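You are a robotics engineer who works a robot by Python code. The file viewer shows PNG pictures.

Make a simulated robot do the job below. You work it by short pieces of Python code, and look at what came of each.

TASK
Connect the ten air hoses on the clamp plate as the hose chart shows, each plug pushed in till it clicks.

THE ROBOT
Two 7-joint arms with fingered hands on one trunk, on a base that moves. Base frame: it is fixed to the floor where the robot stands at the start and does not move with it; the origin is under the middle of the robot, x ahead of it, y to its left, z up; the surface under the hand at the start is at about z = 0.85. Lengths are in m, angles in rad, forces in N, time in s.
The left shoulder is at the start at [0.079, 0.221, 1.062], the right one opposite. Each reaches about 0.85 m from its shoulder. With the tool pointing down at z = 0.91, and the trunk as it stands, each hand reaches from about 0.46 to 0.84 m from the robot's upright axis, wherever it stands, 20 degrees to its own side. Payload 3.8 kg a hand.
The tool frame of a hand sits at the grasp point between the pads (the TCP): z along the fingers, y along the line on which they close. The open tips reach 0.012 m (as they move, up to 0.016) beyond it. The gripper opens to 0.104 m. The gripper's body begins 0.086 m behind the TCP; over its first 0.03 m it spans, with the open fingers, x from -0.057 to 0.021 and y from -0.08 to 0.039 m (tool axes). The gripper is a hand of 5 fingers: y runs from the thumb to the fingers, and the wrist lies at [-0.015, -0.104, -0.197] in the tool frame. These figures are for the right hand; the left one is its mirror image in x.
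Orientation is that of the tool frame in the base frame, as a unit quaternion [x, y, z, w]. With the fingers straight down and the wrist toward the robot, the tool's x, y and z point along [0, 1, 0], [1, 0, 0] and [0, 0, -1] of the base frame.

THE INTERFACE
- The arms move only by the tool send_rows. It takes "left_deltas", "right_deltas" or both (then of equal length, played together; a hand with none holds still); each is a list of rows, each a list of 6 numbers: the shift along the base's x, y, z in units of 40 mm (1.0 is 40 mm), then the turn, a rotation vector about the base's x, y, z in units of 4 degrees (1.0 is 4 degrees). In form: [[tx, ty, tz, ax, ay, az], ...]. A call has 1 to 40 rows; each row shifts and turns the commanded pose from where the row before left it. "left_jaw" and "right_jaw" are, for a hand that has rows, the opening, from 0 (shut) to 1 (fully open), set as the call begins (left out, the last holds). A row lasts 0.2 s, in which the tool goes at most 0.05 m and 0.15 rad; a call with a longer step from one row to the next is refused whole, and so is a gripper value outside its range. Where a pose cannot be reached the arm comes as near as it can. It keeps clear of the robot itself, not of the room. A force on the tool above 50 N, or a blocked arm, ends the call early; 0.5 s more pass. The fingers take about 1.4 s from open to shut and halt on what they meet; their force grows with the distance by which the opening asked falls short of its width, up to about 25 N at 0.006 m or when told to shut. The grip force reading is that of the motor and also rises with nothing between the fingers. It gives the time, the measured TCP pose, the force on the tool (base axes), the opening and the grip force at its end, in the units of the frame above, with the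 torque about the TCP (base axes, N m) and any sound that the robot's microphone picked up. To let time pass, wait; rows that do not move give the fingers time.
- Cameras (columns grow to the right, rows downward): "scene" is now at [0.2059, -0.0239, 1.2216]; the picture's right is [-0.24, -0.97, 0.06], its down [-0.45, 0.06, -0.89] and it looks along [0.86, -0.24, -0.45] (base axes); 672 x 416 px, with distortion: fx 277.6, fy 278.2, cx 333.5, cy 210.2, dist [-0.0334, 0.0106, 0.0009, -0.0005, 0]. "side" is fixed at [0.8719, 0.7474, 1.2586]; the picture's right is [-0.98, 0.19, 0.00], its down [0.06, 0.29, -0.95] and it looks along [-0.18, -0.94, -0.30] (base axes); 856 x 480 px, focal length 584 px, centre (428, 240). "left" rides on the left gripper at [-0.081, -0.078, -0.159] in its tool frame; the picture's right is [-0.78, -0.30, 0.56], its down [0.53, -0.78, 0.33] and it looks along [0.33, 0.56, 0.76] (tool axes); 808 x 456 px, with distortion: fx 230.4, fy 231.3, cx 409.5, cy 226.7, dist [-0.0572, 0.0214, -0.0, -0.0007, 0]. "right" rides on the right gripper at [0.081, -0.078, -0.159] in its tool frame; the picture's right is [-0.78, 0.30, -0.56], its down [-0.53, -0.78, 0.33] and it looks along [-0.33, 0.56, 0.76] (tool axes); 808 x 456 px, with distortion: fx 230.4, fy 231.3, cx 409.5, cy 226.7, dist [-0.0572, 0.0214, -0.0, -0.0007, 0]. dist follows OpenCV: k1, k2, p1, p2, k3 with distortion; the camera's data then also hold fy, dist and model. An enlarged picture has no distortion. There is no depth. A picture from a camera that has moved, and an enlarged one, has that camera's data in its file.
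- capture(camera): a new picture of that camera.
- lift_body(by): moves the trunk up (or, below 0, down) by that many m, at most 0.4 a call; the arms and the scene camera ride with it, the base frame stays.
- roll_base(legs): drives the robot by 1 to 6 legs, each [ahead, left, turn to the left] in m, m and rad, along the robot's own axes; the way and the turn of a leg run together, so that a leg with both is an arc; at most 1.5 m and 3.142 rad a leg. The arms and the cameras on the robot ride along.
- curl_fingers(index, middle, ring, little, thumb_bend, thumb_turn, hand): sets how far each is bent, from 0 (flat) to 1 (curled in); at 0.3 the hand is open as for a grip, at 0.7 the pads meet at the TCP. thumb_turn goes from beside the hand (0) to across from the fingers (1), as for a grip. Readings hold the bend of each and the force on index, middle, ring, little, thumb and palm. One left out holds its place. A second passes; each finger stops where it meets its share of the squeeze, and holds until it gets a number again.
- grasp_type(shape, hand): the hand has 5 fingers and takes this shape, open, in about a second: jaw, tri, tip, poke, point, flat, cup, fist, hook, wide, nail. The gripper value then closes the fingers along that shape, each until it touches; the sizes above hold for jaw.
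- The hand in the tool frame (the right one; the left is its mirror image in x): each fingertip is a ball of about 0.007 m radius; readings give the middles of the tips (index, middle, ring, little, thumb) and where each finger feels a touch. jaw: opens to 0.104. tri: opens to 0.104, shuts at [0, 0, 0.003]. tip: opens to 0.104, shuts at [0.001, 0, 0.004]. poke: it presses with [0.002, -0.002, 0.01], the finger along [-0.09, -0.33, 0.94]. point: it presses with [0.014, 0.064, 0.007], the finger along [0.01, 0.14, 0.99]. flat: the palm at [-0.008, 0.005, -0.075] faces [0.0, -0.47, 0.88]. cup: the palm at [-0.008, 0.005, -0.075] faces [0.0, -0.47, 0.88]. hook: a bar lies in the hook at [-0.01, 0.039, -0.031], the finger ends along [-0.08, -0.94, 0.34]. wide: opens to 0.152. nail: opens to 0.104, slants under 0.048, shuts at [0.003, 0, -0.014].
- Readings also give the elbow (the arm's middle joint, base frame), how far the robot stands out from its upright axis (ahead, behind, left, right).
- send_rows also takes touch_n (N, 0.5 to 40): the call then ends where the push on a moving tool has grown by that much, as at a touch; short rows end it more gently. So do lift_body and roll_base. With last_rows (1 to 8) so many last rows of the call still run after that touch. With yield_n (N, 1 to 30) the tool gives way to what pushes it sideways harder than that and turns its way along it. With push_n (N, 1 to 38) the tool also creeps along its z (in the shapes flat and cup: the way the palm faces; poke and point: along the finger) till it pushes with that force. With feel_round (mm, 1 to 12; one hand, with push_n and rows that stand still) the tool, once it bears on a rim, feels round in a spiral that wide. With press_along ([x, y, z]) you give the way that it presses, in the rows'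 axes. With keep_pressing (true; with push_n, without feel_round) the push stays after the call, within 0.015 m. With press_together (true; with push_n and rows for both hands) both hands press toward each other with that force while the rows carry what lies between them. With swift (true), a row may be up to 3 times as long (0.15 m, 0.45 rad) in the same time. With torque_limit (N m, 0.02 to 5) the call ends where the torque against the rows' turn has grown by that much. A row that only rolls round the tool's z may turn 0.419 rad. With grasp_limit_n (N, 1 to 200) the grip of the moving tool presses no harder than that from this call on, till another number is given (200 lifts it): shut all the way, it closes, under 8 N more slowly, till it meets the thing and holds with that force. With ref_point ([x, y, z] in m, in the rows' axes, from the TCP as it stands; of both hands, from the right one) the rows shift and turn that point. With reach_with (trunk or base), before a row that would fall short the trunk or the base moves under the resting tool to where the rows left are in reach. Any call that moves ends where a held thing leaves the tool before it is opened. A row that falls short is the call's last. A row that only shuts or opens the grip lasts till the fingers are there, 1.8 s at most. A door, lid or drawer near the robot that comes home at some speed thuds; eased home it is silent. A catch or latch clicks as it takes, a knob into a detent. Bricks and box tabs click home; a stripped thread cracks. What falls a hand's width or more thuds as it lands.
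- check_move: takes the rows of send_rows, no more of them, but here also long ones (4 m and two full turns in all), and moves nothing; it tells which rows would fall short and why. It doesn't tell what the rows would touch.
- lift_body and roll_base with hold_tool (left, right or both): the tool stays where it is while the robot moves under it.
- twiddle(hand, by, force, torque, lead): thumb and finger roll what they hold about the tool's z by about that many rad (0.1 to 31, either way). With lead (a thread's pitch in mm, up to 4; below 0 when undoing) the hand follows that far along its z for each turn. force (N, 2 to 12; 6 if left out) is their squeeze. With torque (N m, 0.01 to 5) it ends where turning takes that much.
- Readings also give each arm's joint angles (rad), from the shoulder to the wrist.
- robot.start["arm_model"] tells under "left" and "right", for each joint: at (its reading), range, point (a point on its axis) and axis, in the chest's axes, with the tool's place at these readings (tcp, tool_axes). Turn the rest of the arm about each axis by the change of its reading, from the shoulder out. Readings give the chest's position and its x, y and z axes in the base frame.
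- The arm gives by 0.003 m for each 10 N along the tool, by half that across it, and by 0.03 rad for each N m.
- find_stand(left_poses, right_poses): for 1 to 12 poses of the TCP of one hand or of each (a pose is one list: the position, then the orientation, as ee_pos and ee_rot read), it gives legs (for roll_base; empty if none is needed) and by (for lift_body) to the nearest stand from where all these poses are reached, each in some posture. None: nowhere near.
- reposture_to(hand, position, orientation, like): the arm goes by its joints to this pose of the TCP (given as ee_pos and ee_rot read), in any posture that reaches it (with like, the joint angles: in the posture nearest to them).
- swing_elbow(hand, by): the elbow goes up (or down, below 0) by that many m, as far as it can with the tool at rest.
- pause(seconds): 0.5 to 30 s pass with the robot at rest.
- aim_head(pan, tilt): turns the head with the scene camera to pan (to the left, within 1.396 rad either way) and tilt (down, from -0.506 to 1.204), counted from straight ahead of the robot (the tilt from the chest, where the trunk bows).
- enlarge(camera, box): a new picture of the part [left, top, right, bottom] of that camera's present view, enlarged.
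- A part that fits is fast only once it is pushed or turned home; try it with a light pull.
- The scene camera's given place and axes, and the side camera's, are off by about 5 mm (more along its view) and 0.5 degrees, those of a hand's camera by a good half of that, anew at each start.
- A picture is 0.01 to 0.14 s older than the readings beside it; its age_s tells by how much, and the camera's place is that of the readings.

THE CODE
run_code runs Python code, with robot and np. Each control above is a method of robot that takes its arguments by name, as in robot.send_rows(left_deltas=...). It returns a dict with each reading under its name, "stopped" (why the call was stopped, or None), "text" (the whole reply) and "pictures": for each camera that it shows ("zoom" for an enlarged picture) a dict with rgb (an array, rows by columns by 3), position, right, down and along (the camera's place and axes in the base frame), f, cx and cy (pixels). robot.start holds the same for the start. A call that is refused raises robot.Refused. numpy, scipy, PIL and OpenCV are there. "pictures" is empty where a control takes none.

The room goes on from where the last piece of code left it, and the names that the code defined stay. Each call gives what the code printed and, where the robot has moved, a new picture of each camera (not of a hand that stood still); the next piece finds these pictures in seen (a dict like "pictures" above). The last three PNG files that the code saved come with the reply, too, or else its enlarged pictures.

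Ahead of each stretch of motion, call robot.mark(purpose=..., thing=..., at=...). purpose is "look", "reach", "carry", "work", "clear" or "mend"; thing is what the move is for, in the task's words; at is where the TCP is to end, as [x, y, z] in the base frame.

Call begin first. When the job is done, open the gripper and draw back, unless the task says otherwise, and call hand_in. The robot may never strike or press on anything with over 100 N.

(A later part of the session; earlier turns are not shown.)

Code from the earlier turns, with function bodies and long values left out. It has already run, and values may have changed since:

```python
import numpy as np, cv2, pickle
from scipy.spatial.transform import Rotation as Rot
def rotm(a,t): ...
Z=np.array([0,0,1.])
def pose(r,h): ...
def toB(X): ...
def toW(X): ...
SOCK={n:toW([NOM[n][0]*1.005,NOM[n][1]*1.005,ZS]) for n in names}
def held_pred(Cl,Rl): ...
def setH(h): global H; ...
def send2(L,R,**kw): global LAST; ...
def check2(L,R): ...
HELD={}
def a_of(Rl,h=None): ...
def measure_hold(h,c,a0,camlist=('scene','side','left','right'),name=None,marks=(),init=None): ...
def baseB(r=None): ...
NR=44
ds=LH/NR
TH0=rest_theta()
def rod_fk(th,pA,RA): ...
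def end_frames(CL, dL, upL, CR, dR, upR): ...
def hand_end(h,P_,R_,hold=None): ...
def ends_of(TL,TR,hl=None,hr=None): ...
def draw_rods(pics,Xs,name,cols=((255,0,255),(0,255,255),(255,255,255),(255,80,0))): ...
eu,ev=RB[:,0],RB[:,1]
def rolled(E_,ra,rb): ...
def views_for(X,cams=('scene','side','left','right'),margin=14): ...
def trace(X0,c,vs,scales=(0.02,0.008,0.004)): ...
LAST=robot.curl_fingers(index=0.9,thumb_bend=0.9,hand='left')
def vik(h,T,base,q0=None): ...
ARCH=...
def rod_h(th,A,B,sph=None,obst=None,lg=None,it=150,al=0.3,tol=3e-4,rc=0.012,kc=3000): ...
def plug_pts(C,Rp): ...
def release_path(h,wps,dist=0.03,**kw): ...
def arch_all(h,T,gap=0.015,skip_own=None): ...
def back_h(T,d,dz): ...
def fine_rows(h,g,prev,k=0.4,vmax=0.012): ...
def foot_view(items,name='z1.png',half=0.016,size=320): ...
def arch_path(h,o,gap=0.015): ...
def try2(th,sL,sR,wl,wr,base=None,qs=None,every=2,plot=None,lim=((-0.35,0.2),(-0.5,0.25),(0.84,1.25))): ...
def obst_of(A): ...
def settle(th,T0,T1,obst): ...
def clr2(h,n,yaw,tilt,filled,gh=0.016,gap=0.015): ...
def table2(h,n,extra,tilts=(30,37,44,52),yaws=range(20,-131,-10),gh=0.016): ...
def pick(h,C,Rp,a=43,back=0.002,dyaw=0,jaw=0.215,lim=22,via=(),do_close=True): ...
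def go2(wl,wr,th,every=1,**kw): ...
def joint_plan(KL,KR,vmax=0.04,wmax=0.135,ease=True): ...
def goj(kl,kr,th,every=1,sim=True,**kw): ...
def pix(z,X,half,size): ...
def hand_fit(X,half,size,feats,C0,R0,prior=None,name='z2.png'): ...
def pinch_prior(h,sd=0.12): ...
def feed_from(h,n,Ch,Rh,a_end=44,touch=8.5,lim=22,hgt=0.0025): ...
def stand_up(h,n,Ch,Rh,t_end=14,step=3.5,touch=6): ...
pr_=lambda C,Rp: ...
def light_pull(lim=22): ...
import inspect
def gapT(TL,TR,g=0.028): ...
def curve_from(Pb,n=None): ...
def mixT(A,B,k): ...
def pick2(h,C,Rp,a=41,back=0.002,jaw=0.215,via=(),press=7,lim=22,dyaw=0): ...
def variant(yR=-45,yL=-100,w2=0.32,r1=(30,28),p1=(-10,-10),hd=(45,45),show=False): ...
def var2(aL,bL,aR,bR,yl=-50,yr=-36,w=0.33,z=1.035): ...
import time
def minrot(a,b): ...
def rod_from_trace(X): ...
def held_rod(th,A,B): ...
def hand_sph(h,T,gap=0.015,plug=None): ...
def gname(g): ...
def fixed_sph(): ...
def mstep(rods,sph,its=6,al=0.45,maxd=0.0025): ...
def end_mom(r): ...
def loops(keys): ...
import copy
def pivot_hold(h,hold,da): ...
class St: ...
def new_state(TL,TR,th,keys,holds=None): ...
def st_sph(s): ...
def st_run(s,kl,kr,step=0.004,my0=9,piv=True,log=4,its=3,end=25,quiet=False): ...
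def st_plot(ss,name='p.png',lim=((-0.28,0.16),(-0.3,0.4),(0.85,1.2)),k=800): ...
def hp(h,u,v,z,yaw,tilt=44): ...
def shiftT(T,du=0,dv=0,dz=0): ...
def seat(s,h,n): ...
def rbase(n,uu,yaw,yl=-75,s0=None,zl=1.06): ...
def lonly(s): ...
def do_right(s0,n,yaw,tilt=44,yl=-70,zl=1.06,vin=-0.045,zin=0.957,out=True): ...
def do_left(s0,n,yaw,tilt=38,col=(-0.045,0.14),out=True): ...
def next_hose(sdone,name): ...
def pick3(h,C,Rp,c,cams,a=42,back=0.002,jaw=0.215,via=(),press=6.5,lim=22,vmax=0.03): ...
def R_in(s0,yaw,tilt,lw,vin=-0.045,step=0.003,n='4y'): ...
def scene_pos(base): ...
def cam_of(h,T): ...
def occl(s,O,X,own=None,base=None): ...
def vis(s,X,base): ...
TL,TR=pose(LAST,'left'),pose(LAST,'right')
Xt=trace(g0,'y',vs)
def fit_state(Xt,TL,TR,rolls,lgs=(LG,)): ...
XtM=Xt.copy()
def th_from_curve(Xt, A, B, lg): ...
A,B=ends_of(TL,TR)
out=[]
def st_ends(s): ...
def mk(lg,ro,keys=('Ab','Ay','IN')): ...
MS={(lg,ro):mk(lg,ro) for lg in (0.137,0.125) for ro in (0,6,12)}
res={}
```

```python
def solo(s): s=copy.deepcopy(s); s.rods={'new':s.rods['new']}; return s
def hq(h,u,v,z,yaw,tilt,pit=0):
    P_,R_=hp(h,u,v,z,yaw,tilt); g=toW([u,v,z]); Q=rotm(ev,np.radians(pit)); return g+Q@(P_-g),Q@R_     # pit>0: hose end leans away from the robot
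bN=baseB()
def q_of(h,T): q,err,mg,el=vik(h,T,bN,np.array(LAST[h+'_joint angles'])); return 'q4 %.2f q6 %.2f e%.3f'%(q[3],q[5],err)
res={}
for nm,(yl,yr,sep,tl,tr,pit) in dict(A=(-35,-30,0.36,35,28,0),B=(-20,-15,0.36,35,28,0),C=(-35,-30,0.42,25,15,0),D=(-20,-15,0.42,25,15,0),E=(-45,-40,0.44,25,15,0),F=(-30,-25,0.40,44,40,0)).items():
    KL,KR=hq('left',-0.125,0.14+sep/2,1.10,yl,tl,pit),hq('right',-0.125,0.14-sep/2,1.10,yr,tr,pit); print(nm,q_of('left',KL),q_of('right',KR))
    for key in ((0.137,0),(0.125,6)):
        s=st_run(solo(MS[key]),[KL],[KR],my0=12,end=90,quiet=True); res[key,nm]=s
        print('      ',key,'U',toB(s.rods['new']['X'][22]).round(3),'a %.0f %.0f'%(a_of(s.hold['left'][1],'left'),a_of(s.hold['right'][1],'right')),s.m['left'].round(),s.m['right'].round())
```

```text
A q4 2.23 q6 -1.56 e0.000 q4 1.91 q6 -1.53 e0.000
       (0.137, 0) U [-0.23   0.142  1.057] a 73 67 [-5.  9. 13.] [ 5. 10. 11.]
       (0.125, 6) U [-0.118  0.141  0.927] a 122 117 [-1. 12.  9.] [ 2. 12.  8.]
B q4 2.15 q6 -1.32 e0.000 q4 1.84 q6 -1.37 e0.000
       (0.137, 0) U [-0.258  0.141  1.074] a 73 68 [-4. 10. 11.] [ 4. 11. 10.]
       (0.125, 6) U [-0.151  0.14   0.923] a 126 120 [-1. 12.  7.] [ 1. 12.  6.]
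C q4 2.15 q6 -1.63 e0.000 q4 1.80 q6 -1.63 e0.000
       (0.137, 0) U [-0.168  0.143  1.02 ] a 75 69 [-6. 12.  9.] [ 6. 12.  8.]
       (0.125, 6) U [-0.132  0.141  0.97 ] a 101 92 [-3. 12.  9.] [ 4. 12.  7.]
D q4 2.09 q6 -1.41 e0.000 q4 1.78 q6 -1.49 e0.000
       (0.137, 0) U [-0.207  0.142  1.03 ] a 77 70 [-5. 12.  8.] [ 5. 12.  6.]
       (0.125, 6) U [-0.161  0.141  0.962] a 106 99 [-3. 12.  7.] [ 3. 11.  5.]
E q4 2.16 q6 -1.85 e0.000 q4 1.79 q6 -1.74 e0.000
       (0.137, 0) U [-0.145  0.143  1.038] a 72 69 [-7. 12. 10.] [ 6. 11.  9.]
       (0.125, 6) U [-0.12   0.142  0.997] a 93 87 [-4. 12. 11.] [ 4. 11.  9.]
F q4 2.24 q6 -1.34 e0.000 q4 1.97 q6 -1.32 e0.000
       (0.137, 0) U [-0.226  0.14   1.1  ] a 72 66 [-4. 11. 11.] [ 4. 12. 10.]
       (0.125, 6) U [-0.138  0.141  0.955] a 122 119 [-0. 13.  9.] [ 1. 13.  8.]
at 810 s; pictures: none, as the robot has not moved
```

```python
for lg,ro in ((0.137,-2),(0.137,-4),(0.132,0),(0.132,2),(0.143,-3),(0.143,-6),(0.143,-9),(0.15,-8),(0.15,-12),(0.15,-16)): MS[lg,ro]=mk(lg,ro,keys=())
print(np.linalg.norm(np.diff(XtM,axis=0),axis=1).sum())
setH('left'); measure_hold('left','y',69,camlist=('scene','side','left'),init=held_pred(*HELD['left']))
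setH('right'); measure_hold('right','y',53,camlist=('scene','right'),init=held_pred(*HELD['right']))
```

```text
0.137 -2 rms 0.142 [-0.276  0.148  1.169] [-1. -0. 14.] [ 4.  2. 12.] {}
0.137 -4 rms 0.143 [-0.275  0.148  1.173] [-1. -0. 14.] [ 4.  2. 12.] {}
0.132 0 rms 0.132 [-0.278  0.147  1.13 ] [-2.  0. 15.] [ 5.  2. 14.] {}
0.132 2 rms 0.131 [-0.277  0.147  1.125] [-2.  0. 16.] [ 6.  2. 14.] {}
0.143 -3 rms 0.030 [-0.027  0.131  1.007] [-10.  12.   6.] [10. 16.  4.] {}
0.143 -6 rms 0.151 [-0.262  0.149  1.211] [-0.  0. 12.] [ 3.  3. 11.] {}
0.143 -9 rms 0.153 [-0.26   0.149  1.217] [-0.  0. 12.] [ 2.  3. 11.] {}
0.15 -8 rms 0.157 [-0.244  0.149  1.242] [ 1.  0. 11.] [ 1.  3. 10.] {}
0.15 -12 rms 0.158 [-0.239  0.149  1.248] [ 1.  1. 11.] [ 1.  3. 10.] {}
0.15 -16 rms 0.159 [-0.235  0.149  1.254] [ 1.  1. 10.] [ 1.  3. 10.] {}
0.5160359503340778
held: Cl [-0.0018  0.0016  0.0066] a -80.2 side 3.1 axisB [-0.4536  0.3841 -0.8042] tipB [-0.1381  0.2965  1.0604] grip at 0.0006 [52, 23, 40] [ 0.  -0.3 -0.4 -0.  -0.3  0.6] 0.64
held: Cl [-0.0001 -0.0005  0.0066] a 59.1 side 0.2 axisB [-0.2219 -0.1986 -0.9546] tipB [-0.1321 -0.      1.0583] grip at -0.0025 [36, 32] [-0.3 -0.   0.2 -0.1] 0.57
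at 810 s; pictures: left.png, right.png
```

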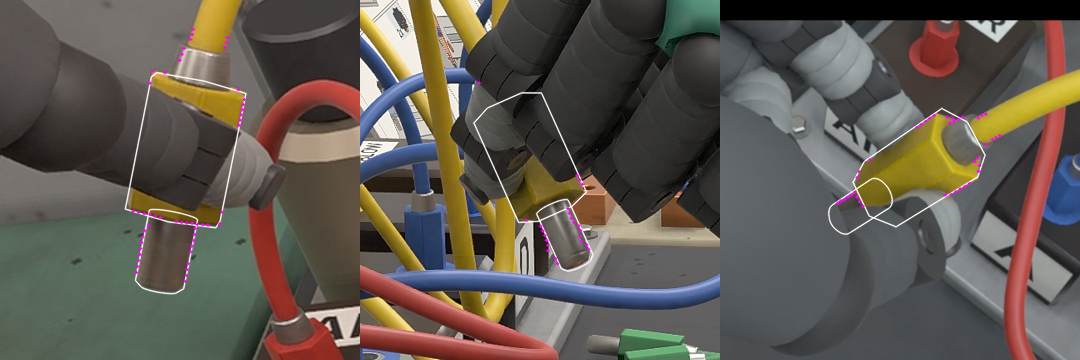

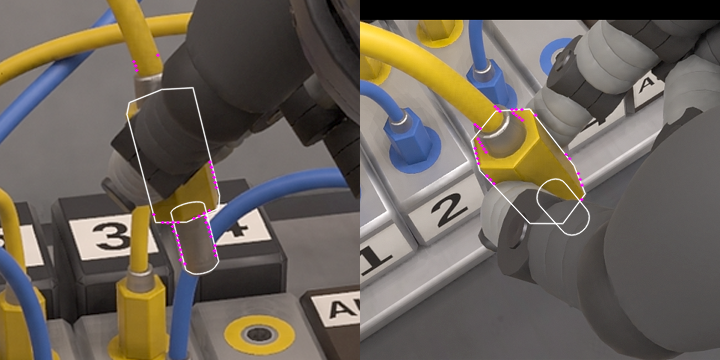

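```python
MS={}
for lg,ro in ((0.137,0),(0.137,-3),(0.137,-6),(0.137,3),(0.145,-3),(0.145,-7),(0.145,-11),(0.13,0),(0.13,3)): MS[lg,ro]=mk(lg,ro,keys=())
print(toB(XtM[22]))
```

```text
0.137 0 rms 0.035 [-0.021  0.126  0.991] [-8. 13.  7.] [10. 18.  5.] {}
0.137 -3 rms 0.031 [-0.03   0.127  0.987] [-8. 13.  7.] [10. 18.  5.] {}
0.137 -6 rms 0.025 [-0.041  0.127  0.983] [-8. 13.  8.] [10. 18.  6.] {}
0.137 3 rms 0.038 [-0.015  0.126  0.995] [-8. 13.  6.] [ 9. 18.  4.] {}
0.145 -3 rms 0.041 [-0.007  0.126  1.003] [-9. 12.  6.] [ 9. 17.  3.] {}
0.145 -7 rms 0.036 [-0.018  0.126  0.996] [-9. 12.  6.] [10. 17.  4.] {}
0.145 -11 rms 0.025 [-0.04   0.127  0.987] [-9. 12.  7.] [10. 16.  6.] {}
0.13 0 rms 0.027 [-0.041  0.127  0.98 ] [-8. 14.  8.] [10. 19.  6.] {}
0.13 3 rms 0.030 [-0.033  0.127  0.983] [-8. 14.  8.] [10. 19.  6.] {}
[-0.0872  0.1286  0.9967]
at 810 s; pictures: none, as the robot has not moved
```

```python
def relax(s,n=150):
    for i in range(n): con,m=mstep(s.rods,st_sph(s),its=4,al=0.8,maxd=0.004)
    X=s.rods['new']['X']; mA,mB=end_mom(s.rods['new']); return 'rms %.3f'%np.sqrt(((X-XtM)**2).sum(1).mean()),toB(X[22]).round(3),(mA@s.T['left'][1]).round(),(mB@s.T['right'][1]).round(),round(m,5)
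M2={}
for lg in (0.13,0.137,0.145):
    s=copy.deepcopy(MS[(lg,0) if lg<0.14 else (lg,-3)])
    for ro in (-4,-8,-12,-16,-20,-24):
        s.roll=(ro,ro); s.rods['new']['A'],s.rods['new']['B']=st_ends(s); print(lg,ro,*relax(s,60)); M2[lg,ro]=copy.deepcopy(s)
```

```text
0.13 -4 rms 0.022 [-0.056  0.128  0.976] [-8. 14.  9.] [10. 18.  7.] 0.0
0.13 -8 rms 0.125 [-0.272  0.149  1.122] [-0. -0. 16.] [ 5.  2. 14.] 0.0
0.13 -12 rms 0.129 [-0.273  0.15   1.135] [-0. -1. 15.] [ 4.  2. 14.] 0.0
0.13 -16 rms 0.132 [-0.273  0.15   1.147] [-0. -1. 15.] [ 4.  2. 13.] 0.0
0.13 -20 rms 0.135 [-0.272  0.151  1.159] [ 0. -1. 15.] [ 4.  2. 13.] 0.0
0.13 -24 rms 0.138 [-0.27   0.151  1.171] [ 0. -1. 14.] [ 4.  2. 12.] 0.0
0.137 -4 rms 0.029 [-0.033  0.127  0.986] [-8. 13.  7.] [10. 18.  5.] 0.0
0.137 -8 rms 0.021 [-0.054  0.127  0.979] [-8. 12.  9.] [10. 17.  7.] 0.0
0.137 -12 rms 0.146 [-0.256  0.152  1.208] [ 2. -1. 12.] [ 2.  2. 11.] 0.0
0.137 -16 rms 0.148 [-0.25   0.153  1.22 ] [ 2. -1. 12.] [ 2.  2. 11.] 0.0
0.137 -20 rms 0.150 [-0.243  0.153  1.231] [ 2. -1. 11.] [ 1.  2. 10.] 0.0
0.137 -24 rms 0.152 [-0.235  0.153  1.243] [ 2. -1. 11.] [ 1.  3. 10.] 0.0
0.145 -4 rms 0.040 [-0.01   0.126  1.001] [-9. 12.  6.] [ 9. 17.  3.] 0.0
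0.145 -8 rms 0.034 [-0.022  0.126  0.995] [-9. 12.  7.] [10. 17.  4.] 0.0
0.145 -12 rms 0.020 [-0.052  0.127  0.983] [-8. 11.  8.] [10. 16.  6.] 6e-05
0.145 -16 rms 0.156 [-0.21   0.152  1.267] [ 3. -0.  9.] [-0.  3.  9.] 0.0
0.145 -20 rms 0.157 [-0.2    0.152  1.274] [ 3. -0.  9.] [-1.  3.  8.] 0.0
0.145 -24 rms 0.158 [-0.19   0.152  1.281] [3. 0. 8.] [-1.  4.  8.] 0.0
at 810 s; pictures: none, as the robot has not moved
```

```python
kl=[hp('left',-0.13,0.288,1.115,-50,44),hp('left',-0.125,0.285,1.135,-32,44)]; kr=[hp('right',-0.128,0.0,1.118,-45,42),hp('right',-0.123,-0.012,1.135,-27,42)]
for key in ((0.13,-4),(0.137,-8),(0.145,-12)):
    s=copy.deepcopy(M2[key]); s.rods.update(loops(['Ab','IN','1y'])); s=st_run(s,kl,kr,my0=30,end=240); print('   U',toB(s.rods['new']['X'][22]).round(3))
L,R,_,_=goj(kl,kr,None,sim=False)
if check2(L,R):
    robot.mark(purpose='mend',thing='yellow air hose for valve 4 to clamp B',at=[float(x) for x in kl[-1][0]])
    send2(L+[[0]*6],R+[[0]*6],left_jaw=0.0,right_jaw=0.0,grasp_limit_n=22)
```

```text
L my [14, 13, 8, 5, 5, 5, 5, 5, 5, 5, 5] end m [-2, 5, 15] a 80
   R my [18, 17, 9, 7, 7, 7, 7, 7, 7, 7, 7] end m [6, 7, 13] a 59
   n 21 max {}
   end {'1y-1y': 34} shift {'Ab': 0.0, 'IN': 0.0, '1y': 0.0}
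   U [-0.279  0.133  1.15 ]
   L my [13, 12, 7, 3, 3, 3, 3, 3, 3, 3, 3] end m [0, 3, 13] a 80
   R my [17, 16, 9, 6, 6, 6, 6, 6, 6, 6, 6] end m [4, 6, 11] a 59
   n 21 max {}
   end {'1y-1y': 36} shift {'Ab': 0.0, 'IN': 0.0, '1y': 0.0}
   U [-0.28   0.135  1.211]
   L my [11, 11, 6, 2, 2, 2, 2, 2, 2, 2, 2] end m [1, 2, 10] a 80
   R my [16, 14, 9, 5, 5, 5, 5, 5, 5, 5, 5] end m [2, 5, 9] a 59
   n 21 max {}
   end {'1y-1y': 36} shift {'Ab': 0.0, 'IN': 0.0, '1y': 0.0}
   U [-0.258  0.137  1.27 ]
   left q6 -1.97..-1.91 q4 2.36 q2 0.06 [ 0.76  0.07  0.23  2.26  0.17 -1.97  0.86] {} (0.1857, 'nozz', 'lit2')
   right q6 -1.82..-1.75 q4 2.04 q2 0.06 [ 0.92  0.09 -0.26  1.96  0.39 -1.75  1.09] {} (0.1857, 'plug3b', 'idxT')
   gap 0.182 5 rows
5 rows: ['every row is in reach']
t 810.9 stop: None []
   L [-0.1256  0.2863  1.1366] F [ 0.2 -0.3 -0.6] gap 0.0096 ff [9.8, 0.0, 0.1, 0.0, 9.8, 0.0] q [ 0.72  0.24  0.17  2.26  0.33 -1.92  1.03] elb [-0.41  0.37  0.96]
   R [-0.125  -0.0162  1.1361] F [0.5 0.2 0.1] gap 0.0057 ff [11.0, 0.0, 0.1, 0.1, 10.9, 0.0] q [ 0.96  0.26 -0.37  1.97  0.53 -1.67  1.24] elb [-0.45 -0.21  1.01]
at 811 s; pictures: scene, right, left, side
```

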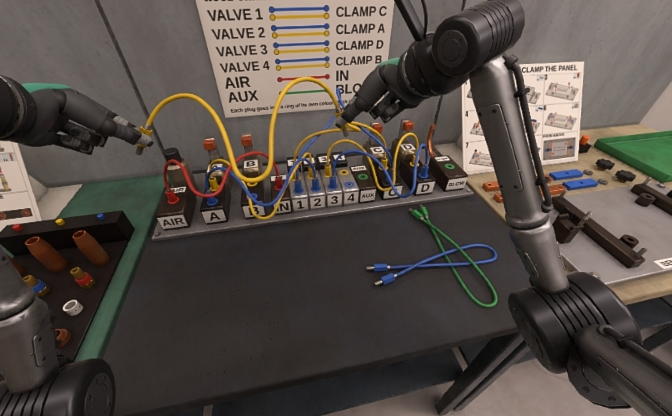

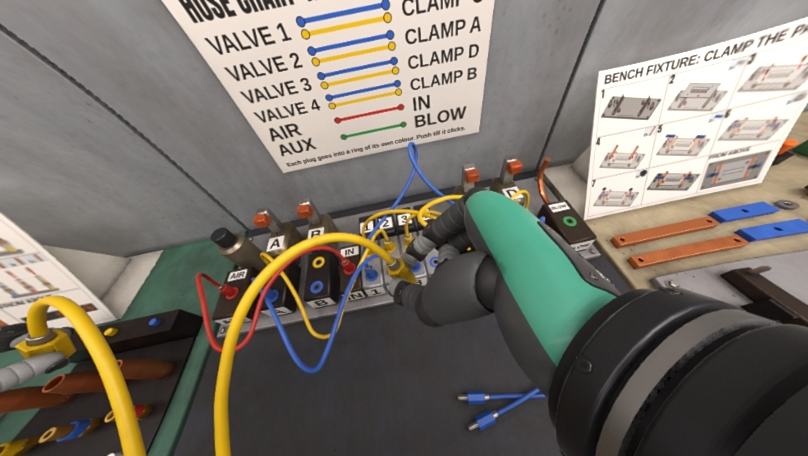

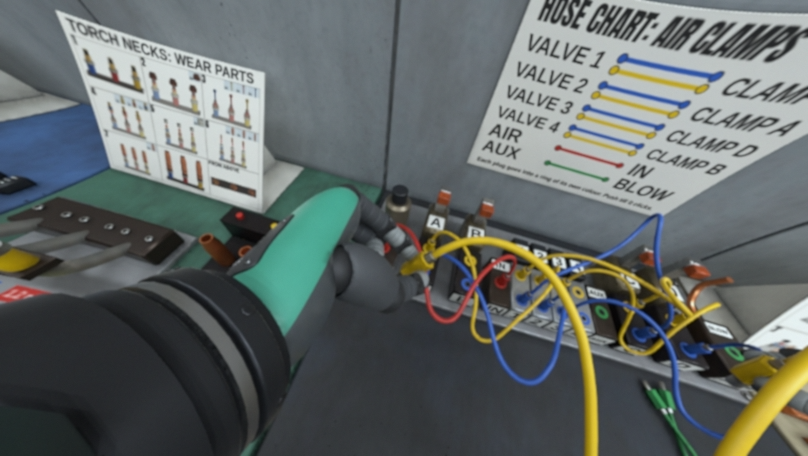

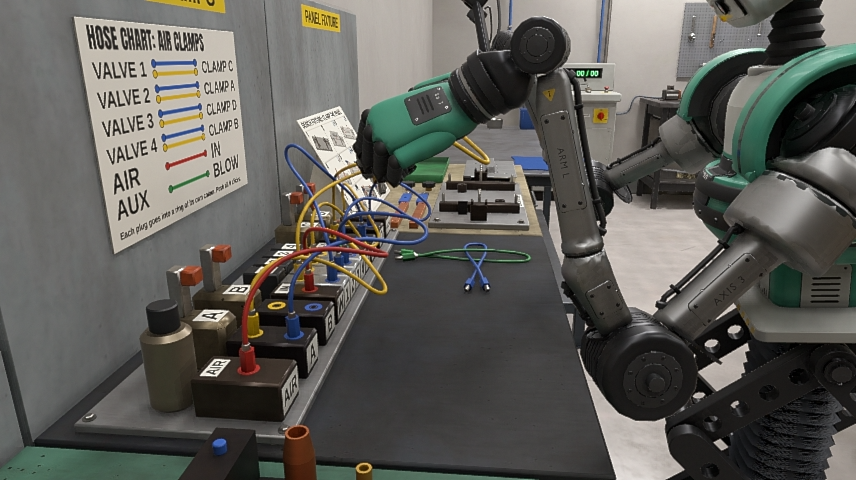

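```python
TL,TR=pose(LAST,'left'),pose(LAST,'right')
setH('left'); measure_hold('left','y',82,camlist=('scene','side','left','right'),init=held_pred(*HELD['left']))
setH('right'); measure_hold('right','y',60,camlist=('scene','right','left'),init=held_pred(*HELD['right']))
s=copy.deepcopy(M2[0.13,-4]); s=st_run(s,kl,kr,my0=30,end=240,quiet=True); g0=s.rods['new']['X'].copy(); g0[:,2]-=0.03*np.sin(np.linspace(0,np.pi,45))**4
vs=views_for(g0,margin=45); XtM=trace(g0,'y',vs); draw_rods(vs,[g0,XtM],'z1.png'); print(toB(XtM)[::4].round(3),toB(XtM[22]))
M3={}
for lg in (0.115,0.122,0.13,0.137):
    for ro in (-10,0,10):
        s2=copy.deepcopy(s); s2.T={'left':TL,'right':TR}; s2.hold=dict(HELD); s2.roll=(ro,ro); s2.rods['new']['w']=ds/lg**3; s2.rods['new']['A'],s2.rods['new']['B']=st_ends(s2); print(lg,ro,*relax(s2,50)); M3[lg,ro]=s2
```

```text
held: Cl [-0.0008  0.0019  0.0058] a -80.7 side 3.0 axisB [-0.2674  0.5385 -0.7991] tipB [-0.1291  0.2985  1.1106] grip at -0.0005 [59, 25, 39, 90] [-0.1 -0.9 -0.2 -0.2  0.4  0.3 -0.3  0.6] 0.55
held: Cl [ 0.0019 -0.0013  0.0071] a 61.5 side -1.6 axisB [-0.1751 -0.2771 -0.9447] tipB [-0.1282 -0.0179  1.1057] grip at -0.0012 [45, 34, 64] [-0.2 -0.5  0.1 -0.1 -0.2  0.3] 0.71
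[[-0.118  0.276  1.144]
 [-0.114  0.237  1.179]
 [-0.142  0.193  1.186]
 [-0.178  0.164  1.16 ]
 [-0.218  0.153  1.131]
 [-0.267  0.145  1.115]
 [-0.274  0.104  1.117]
 [-0.229  0.102  1.135]
 [-0.189  0.098  1.16 ]
 [-0.153  0.077  1.183]
 [-0.127  0.033  1.178]
 [-0.121 -0.007  1.145]] [-0.2826  0.1252  1.1138]
0.115 -10 rms 0.037 [-0.23   0.127  1.055] [-5. 12. 17.] [ 9. 14. 16.] 0.0
0.115 0 rms 0.050 [-0.212  0.125  1.04 ] [-5. 13. 16.] [ 9. 16. 16.] 0.0
0.115 10 rms 0.066 [-0.186  0.124  1.025] [-5. 15. 14.] [ 8. 18. 14.] 0.0
0.122 -10 rms 0.013 [-0.262  0.129  1.099] [-3.  8. 16.] [ 7. 10. 15.] 0.0
0.122 0 rms 0.021 [-0.249  0.128  1.08 ] [-3.  9. 16.] [ 7. 11. 16.] 0.0
0.122 10 rms 0.035 [-0.23   0.126  1.06 ] [-3. 11. 15.] [ 7. 13. 15.] 0.0
0.13 -10 rms 0.035 [-0.28   0.132  1.162] [-1.  4. 14.] [ 5.  7. 13.] 0.0
0.13 0 rms 0.024 [-0.276  0.131  1.14 ] [-1.  6. 15.] [ 5.  8. 14.] 0.0
0.13 10 rms 0.015 [-0.267  0.13   1.117] [-2.  7. 15.] [ 5.  9. 14.] 0.0
0.137 -10 rms 0.064 [-0.277  0.135  1.218] [ 0.  3. 12.] [ 3.  5. 11.] 0.0
0.137 0 rms 0.052 [-0.28   0.134  1.195] [-0.  3. 13.] [ 3.  6. 12.] 0.0
0.137 10 rms 0.040 [-0.279  0.132  1.171] [-0.  4. 14.] [ 3.  7. 13.] 0.0
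at 812 s; pictures: left.png, right.png, z1.png
```

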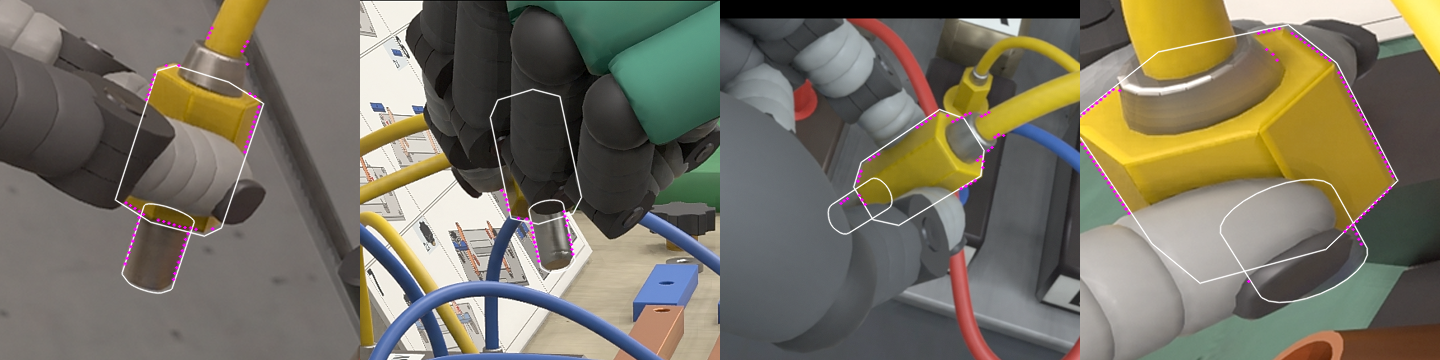

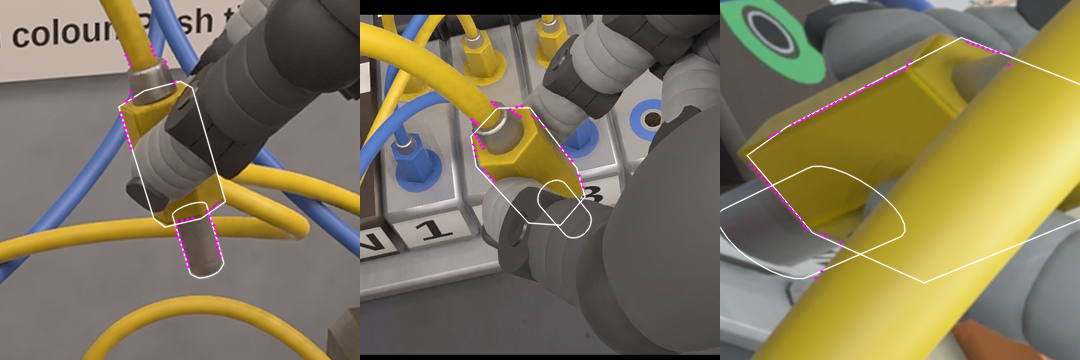

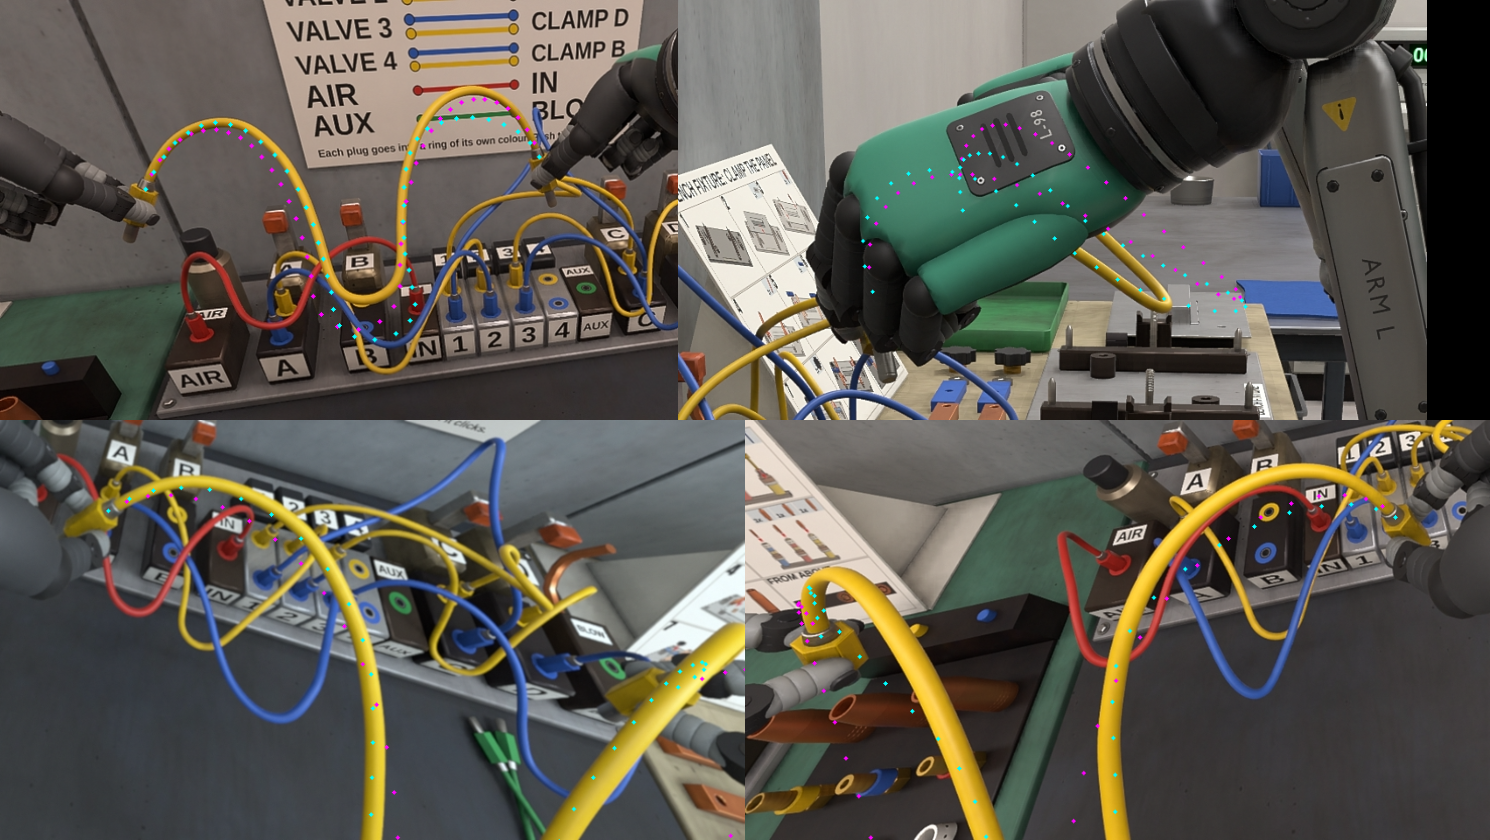

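```python
_ms=mstep
def st_run2(s,kl,kr,**kw):
    global mstep
    mstep=lambda rods,sph,its=6,al=0.45,maxd=0.0025:_ms(rods,sph,its=5,al=0.6,maxd=0.002)
    try: return st_run(s,kl,kr,step=kw.pop('step',0.0035),my0=kw.pop('my0',10),**kw)
    finally: mstep=_ms
def rep(s): print('      U',toB(s.rods['new']['X'][22]).round(3),'gap',gapT(s.T['left'],s.T['right'],0.015))
t0=time.time(); outs_=[]
for key in ((0.13,10),(0.122,-10)):
    S0=copy.deepcopy(M3[key]); S0.rods.update(loops(list(ARCH)))
    print(key,'L first')
    kl=[hp('left',-0.085,0.21,1.10,-55,44),hp('left',-0.045,0.145,1.055,-80,44),hp('left',-0.042,0.138,1.01,-85,42),hp('left',-0.032,0.142,0.962,-85,42),hp('left',0.055,0.172,0.948,-85,42)]
    kr=[hp('right',-0.125,-0.07,1.11,-32,44),hp('right',-0.125,-0.12,1.085,-36,44),hp('right',-0.125,-0.125,1.07,-42,44),hp('right',-0.12,-0.115,1.06,-48,44),hp('right',-0.10,-0.10,1.06,-55,44)]
    a=st_run2(S0,kl,kr); rep(a); outs_.append(a)
    print(key,'R first')
    kr=[hp('right',-0.13,-0.025,1.05,-40,44),hp('right',-0.125,-0.035,0.99,-52,45),hp('right',-0.09,-0.042,0.955,-62,45),hp('right',-0.03,-0.052,0.95,-64,45),hp('right',0.055,-0.063,0.949,-64,45)]
    kl=[hp('left',-0.125,0.25,1.11,-38,44),hp('left',-0.12,0.225,1.085,-45,44),hp('left',-0.10,0.21,1.075,-52,44),hp('left',-0.07,0.195,1.07,-60,44),hp('left',-0.04,0.18,1.065,-70,44)]
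    b=st_run2(S0,kl,kr); rep(b); outs_.append(b)
print(time.time()-t0); st_plot(outs_,lim=((-0.28,0.14),(-0.26,0.36),(0.85,1.25)),k=850)
```

```text
(0.13, 10) L first
   L my [7, 4, 2, -1, -1, 7, 6, -1, -6, -14, -15] end m [-14, -12, 7] a 38
   R my [9, 9, 10, 10, 14, 18, 16, 11, 9, 10, 8] end m [-1, 8, 6] a 126
   n 110 max {'new-Ab': (44, 53), 'new-1y': (54, 92), 'new-1b': (187, 88), 'new-3b': (105, 78), 'new-fix': (108, 92), 'Ab-Llit': (136, 87), 'Ay-Lidx': (561, 108), 'IN-Lidx': (64, 90), 'Ay-Lmid': (461, 107), 'new-IN': (292, 107), 'Ab-Lring': (84, 88), 'Ab-LpalmL': (116, 93), 'Ab-Lwrist': (49, 95)}
   end {'new-IN': 174, '1y-1y': 38, 'Ay-Lidx': 431, 'Ay-Lmid': 431, 'IN-LpalmI': 17} shift {'1b': 0.0, '1y': 0.0, 'Ay': 0.07, 'Ab': 0.0, 'IN': 0.06, '3y': 0.01, '3b': 0.0}
      U [0.064 0.    0.915] gap (0.119, 'wristE', 'th1')
(0.13, 10) R first
   L my [7, 7, 7, 6, 6, 6, 6, 6, 6, 6, 7] end m [0, 7, 21] a 81
   R my [9, 6, 4, 2, 0, -2, -3, -3, -4, -13, -12] end m [6, -10, 10] a 38
   n 100 max {'1b-1y': (47, 98), '3b-Ridx': (488, 99), 'new-3b': (297, 93), '3b-Rmid': (100, 86), '3y-Ridx': (202, 99), '3y-3b': (61, 107), '1b-Ridx': (142, 98)}
   end {'new-3b': 136, '1b-1y': 24, '1y-1y': 29, '3y-3b': 61, '3b-Ridx': 386, '3y-Ridx': 152, '1b-Ridx': 63, '1b-RpalmI': 33} shift {'1b': 0.01, '1y': 0.01, 'Ay': 0.0, 'Ab': 0.0, 'IN': 0.0, '3y': 0.03, '3b': 0.12}
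      U [-0.134  0.039  1.015] gap (0.136, 'wrist0', 'wristE')
(0.122, -10) L first
   L my [8, 5, 2, 2, 10, 9, 2, 0, -6, -6, -11] end m [-10, -11, 22] a 75
   R my [10, 10, 11, 14, 17, 14, 9, 5, 7, 9, 8] end m [1, 8, 7] a 124
   n 110 max {'1y-1y': (43, 99), 'new-Ab': (133, 58), 'new-fix': (158, 117), 'Ab-Llit': (136, 82), 'new-1b': (193, 89), 'Ay-Lidx': (580, 108), 'IN-Lidx': (82, 90), 'Ab-Lring': (53, 89), 'Ay-Lmid': (494, 108), 'new-IN': (257, 91), 'Ab-LpalmL': (116, 93), 'new-1y': (271, 110), 'IN-LpalmI': (84, 115), 'Ab-Lwrist': (53, 95)}
   end {'new-1y': 247, '1y-1y': 35, 'Ay-Lidx': 431, 'Ay-Lmid': 431, 'IN-LpalmI': 81, 'new-fix': 158} shift {'1b': 0.0, '1y': 0.02, 'Ay': 0.07, 'Ab': 0.0, 'IN': 0.06, '3y': 0.01, '3b': 0.0}
      U [ 0.067 -0.027  0.914] gap (0.119, 'wristE', 'th1')
(0.122, -10) R first
   L my [8, 8, 8, 7, 6, 6, 6, 6, 7, 7, 7] end m [-2, 7, 23] a 81
   R my [9, 7, 5, 3, 0, -1, -3, -4, -5, -13, -13] end m [7, -11, 9] a 37
   n 100 max {'1b-1y': (50, 98), '3b-Ridx': (540, 100), 'new-3b': (315, 91), '3y-Ridx': (210, 100), '3y-3b': (65, 102), '1b-Ridx': (140, 98)}
   end {'new-3b': 171, '1b-1y': 26, '1y-1y': 29, '3b-Ridx': 460, '3y-Ridx': 199, '1b-Ridx': 62, '1b-RpalmI': 33} shift {'1b': 0.01, '1y': 0.01, 'Ay': 0.0, 'Ab': 0.0, 'IN': 0.0, '3y': 0.03, '3b': 0.12}
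      U [-0.133  0.042  1.003] gap (0.136, 'wrist0', 'wristE')
25.3132004737854
at 812 s; pictures: p.png
```

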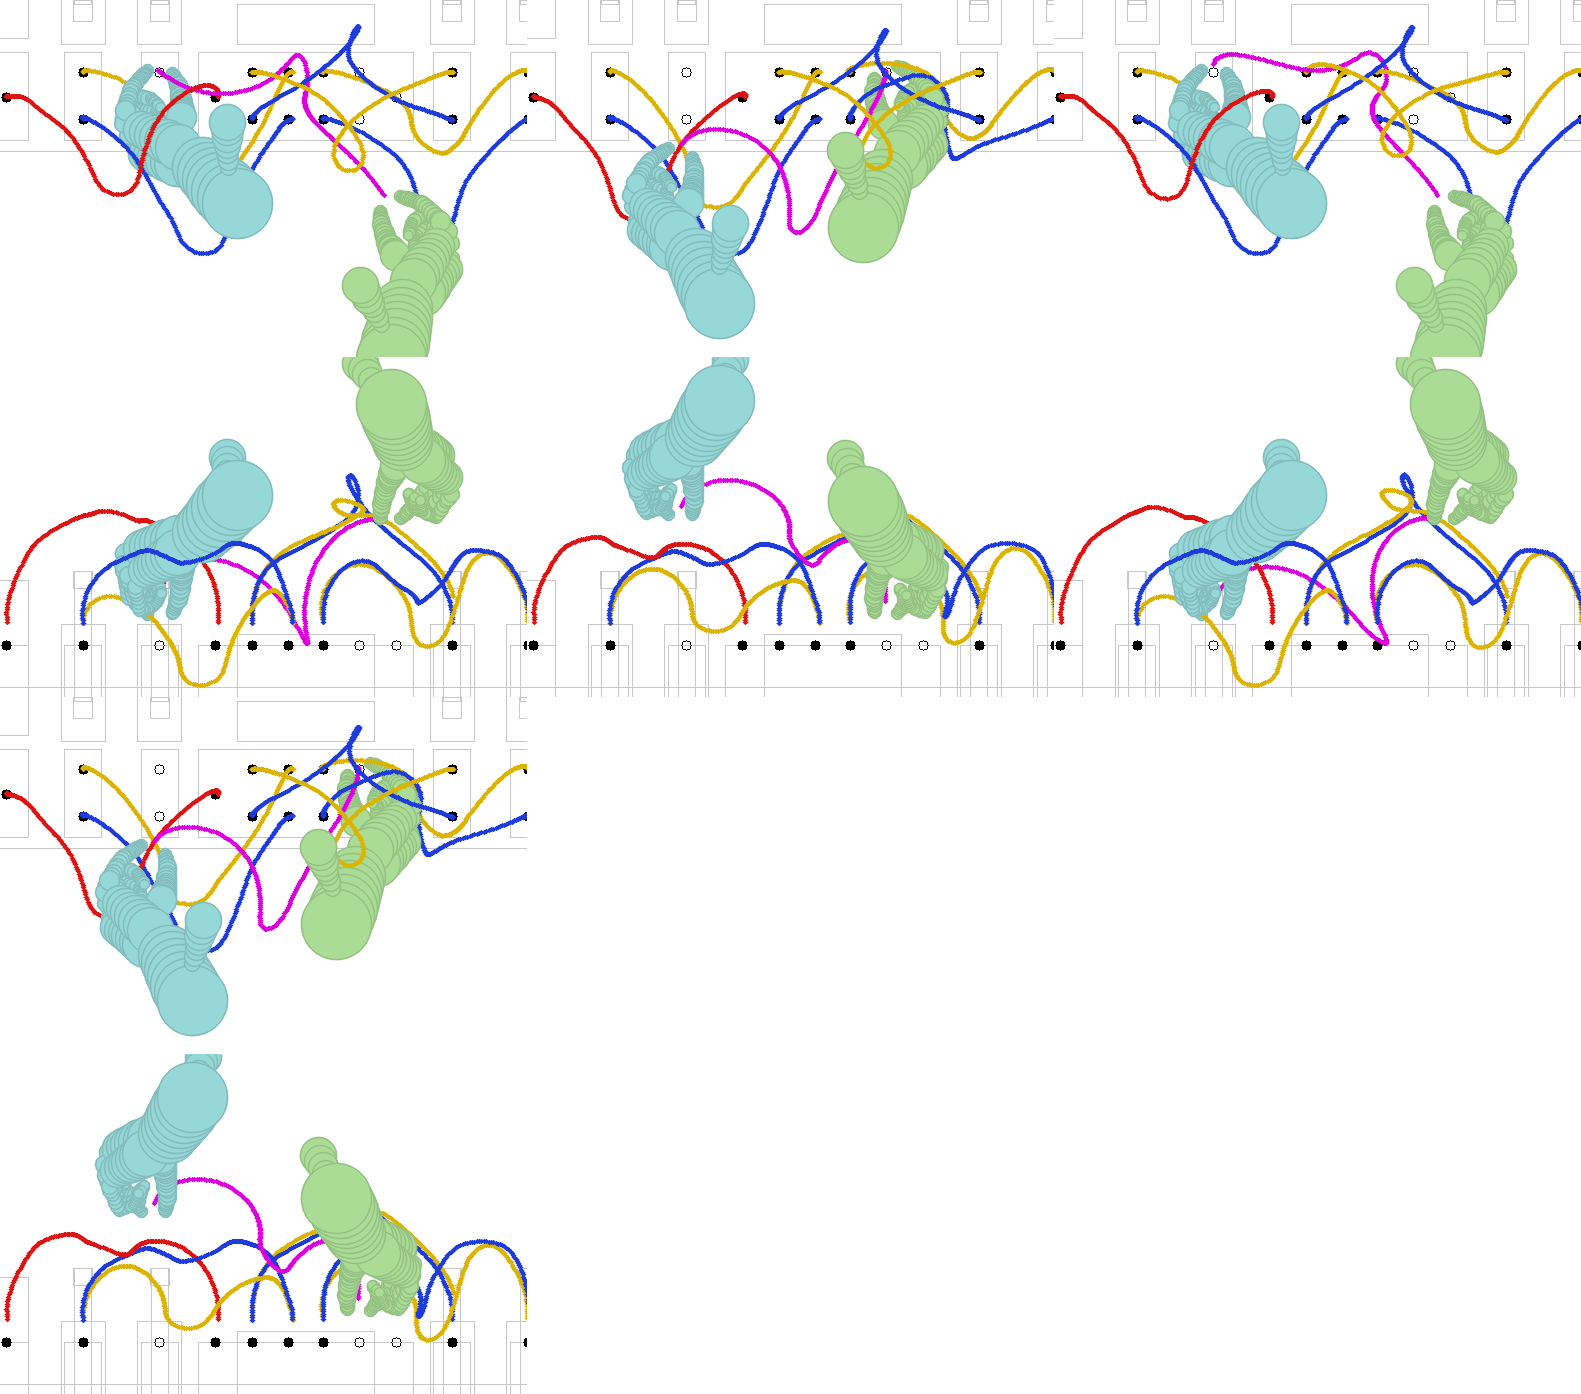

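```python
t0=time.time(); outs_=[]
kr=[hp('right',-0.13,-0.025,1.05,-40,44),hp('right',-0.125,-0.035,0.99,-52,45),hp('right',-0.09,-0.042,0.955,-62,45),hp('right',-0.03,-0.052,0.95,-64,45),hp('right',0.055,-0.063,0.949,-64,45)]
kl=[hp('left',-0.125,0.245,1.11,-38,44),hp('left',-0.12,0.215,1.085,-45,44),hp('left',-0.105,0.195,1.075,-53,44),hp('left',-0.08,0.18,1.07,-65,44),hp('left',-0.05,0.17,1.06,-80,44)]
for key in ((0.13,10),(0.122,-10)):
    S0=copy.deepcopy(M3[key]); S0.rods.update(loops(list(ARCH))); print(key)
    b=st_run2(S0,kl,kr); rep(b); print(vis(b,SOCK['4y']+Z*0.005,bN))
    b1=seat(b,'right','4y'); yaw,tilt=-64,45
    b2=st_run2(b1,[],[hp('right',0.04,-0.07,0.942,yaw,tilt),hp('right',-0.04,-0.062,0.95,yaw,tilt),hp('right',-0.14,-0.065,0.957,yaw,tilt),hp('right',-0.19,-0.10,0.98,-50,tilt)]); rep(b2)
    b3=st_run2(b2,[hp('left',-0.042,0.138,1.045,-85,44),hp('left',-0.04,0.136,1.005,-85,43),hp('left',-0.03,0.14,0.962,-85,42),hp('left',0.055,0.172,0.948,-85,42)],[]); rep(b3); print(vis(b3,SOCK['By']+Z*0.005,bN))
    outs_+=[b,b2,b3]
print(time.time()-t0); st_plot(outs_,lim=((-0.28,0.14),(-0.26,0.36),(0.85,1.25)),k=850)
```

```text
(0.13, 10)
   L my [7, 7, 6, 6, 5, 5, 5, 5, 5, 5, 5] end m [0, 5, 22] a 81
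   R my [9, 6, 4, 2, -1, -2, -4, -4, -5, -13, -12] end m [6, -10, 10] a 38
   n 100 max {'1b-1y': (47, 98), '3b-Ridx': (482, 97), 'new-3b': (308, 97), '3y-Ridx': (197, 101), '3y-3b': (70, 104), '1b-Ridx': (141, 98)}
   end {'new-3b': 239, '1b-1y': 26, '1y-1y': 29, '3b-Ridx': 335, '3y-Ridx': 188, '1b-Ridx': 62, '1b-RpalmI': 33} shift {'1b': 0.01, '1y': 0.01, 'Ay': 0.0, 'Ab': 0.0, 'IN': 0.0, '3y': 0.03, '3b': 0.12}
      U [-0.137  0.032  1.013] gap (0.105, 'wrist0', 'wristE')
{'scene': ((2, 'Rwrist'), (9, '')), 'side': ((4, 'plug'), (-2, 'Ab')), 'left': 'out', 'right': ((-11, 'Rth'), (6, 'new'))}
   L my [6, 6, 6, 6, 6, 6, 6, 7, 6, 6, 6] end m [-1, 7, 23] a 81
   n 79 max {'new-3b': (194, 28), '3b-Ridx': (423, 0), '3y-Ridx': (159, 0), '1b-Ridx': (104, 5), '3b-Rmid': (76, 27)}
   end {'new-3b': 157, '1y-1y': 38} shift {'1b': 0.0, '1y': 0.0, 'Ay': 0.0, 'Ab': 0.0, 'IN': 0.0, '3y': 0.01, '3b': 0.02}
      U [-0.135  0.04   0.998] gap (0.124, 'wristE', 'camE')
   L my [6, 4, 1, 0, -2, -3, -7, -13, -15, -13] end m [-6, -11, 17] a 45
   n 62 max {'new-3b': (225, 60), 'Ab-Llit': (113, 37), 'new-Ab': (86, 57), 'Ay-Lidx': (559, 60), 'Ay-Lmid': (454, 59), 'Ab-Lring': (43, 39), 'IN-Lidx': (103, 43), 'Ab-LpalmL': (90, 44), 'new-IN': (197, 54), 'IN-LpalmI': (52, 69)}
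   end {'new-Ab': 59, 'new-IN': 73, 'new-3b': 214, '1y-1y': 38, 'Ay-Lidx': 431, 'Ay-Lmid': 431, 'IN-LpalmI': 52, 'Ab-LpalmL': 27} shift {'1b': 0.0, '1y': 0.0, 'Ay': 0.07, 'Ab': 0.04, 'IN': 0.06, '3y': 0.0, '3b': 0.03}
      U [-0.126  0.057  0.999] gap (0.174, 'wristE', 'th1')
{'scene': ((-31, 'larm'), (9, '')), 'side': ((9, ''), (9, '')), 'left': ((-10, 'Lth'), (-5, 'IN')), 'right': ((9, ''), (-2, 'Ab'))}
(0.122, -10)
   L my [8, 8, 7, 6, 6, 5, 5, 5, 5, 5, 5] end m [-2, 5, 24] a 81
   R my [9, 7, 5, 2, 0, -2, -4, -5, -6, -13, -13] end m [8, -10, 9] a 34
   n 100 max {'1b-1y': (48, 98), '3b-Ridx': (829, 104), 'new-3b': (317, 102), '3b-Rmid': (130, 107), '3y-Ridx': (206, 100), '3y-3b': (71, 98), '1b-Ridx': (145, 98), 'new-Rth': (79, 102)}
   end {'new-3b': 127, '1b-1y': 26, '1y-1y': 29, '3b-Ridx': 406, '3y-Ridx': 142, '1b-Ridx': 61, '1b-RpalmI': 33, '3b-Rmid': 130} shift {'1b': 0.01, '1y': 0.01, 'Ay': 0.0, 'Ab': 0.0, 'IN': 0.0, '3y': 0.03, '3b': 0.11}
      U [-0.136  0.04   0.996] gap (0.105, 'wrist0', 'wristE')
{'scene': ((2, 'Rwrist'), (9, '')), 'side': ((4, 'plug'), (-2, 'Ab')), 'left': 'out', 'right': ((-11, 'Rth'), (7, '3b'))}
   L my [6, 6, 6, 6, 7, 7, 6, 6, 6, 6, 6] end m [-2, 6, 25] a 81
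   n 79 max {'new-3b': (173, 27), '3y-3b': (53, 2), '3b-Ridx': (385, 0), '3y-Ridx': (142, 3), '1b-Ridx': (102, 5), '3b-Rmid': (61, 26)}
   end {'new-3b': 159, '1y-1y': 38} shift {'1b': 0.0, '1y': 0.0, 'Ay': 0.0, 'Ab': 0.0, 'IN': 0.0, '3y': 0.01, '3b': 0.02}
      U [-0.136  0.038  0.995] gap (0.124, 'wristE', 'camE')
   L my [6, 4, 1, 0, -1, -4, -7, -13, -16, -13] end m [-7, -11, 16] a 42
   n 62 max {'new-3b': (208, 60), 'Ab-Llit': (108, 40), 'new-Ab': (147, 61), 'Ay-Lidx': (555, 60), 'Ay-Lmid': (457, 59), 'IN-Lidx': (88, 42), 'Ab-Lring': (42, 41), 'Ab-LpalmL': (90, 45), 'new-IN': (182, 50), 'IN-LpalmI': (67, 69)}
   end {'new-Ab': 71, '1y-1y': 38, 'new-3b': 195, 'new-IN': 29, 'Ay-Lidx': 431, 'Ay-Lmid': 431, 'IN-LpalmI': 67, 'Ab-LpalmL': 27} shift {'1b': 0.0, '1y': 0.0, 'Ay': 0.07, 'Ab': 0.05, 'IN': 0.06, '3y': 0.0, '3b': 0.03}
      U [-0.127  0.057  0.994] gap (0.174, 'wristE', 'th1')
{'scene': ((-31, 'larm'), (9, '')), 'side': ((9, ''), (9, '')), 'left': ((-10, 'Lth'), (-4, 'IN')), 'right': ((9, ''), (2, 'Ab'))}
30.828604221343994
at 812 s; pictures: p.png
```

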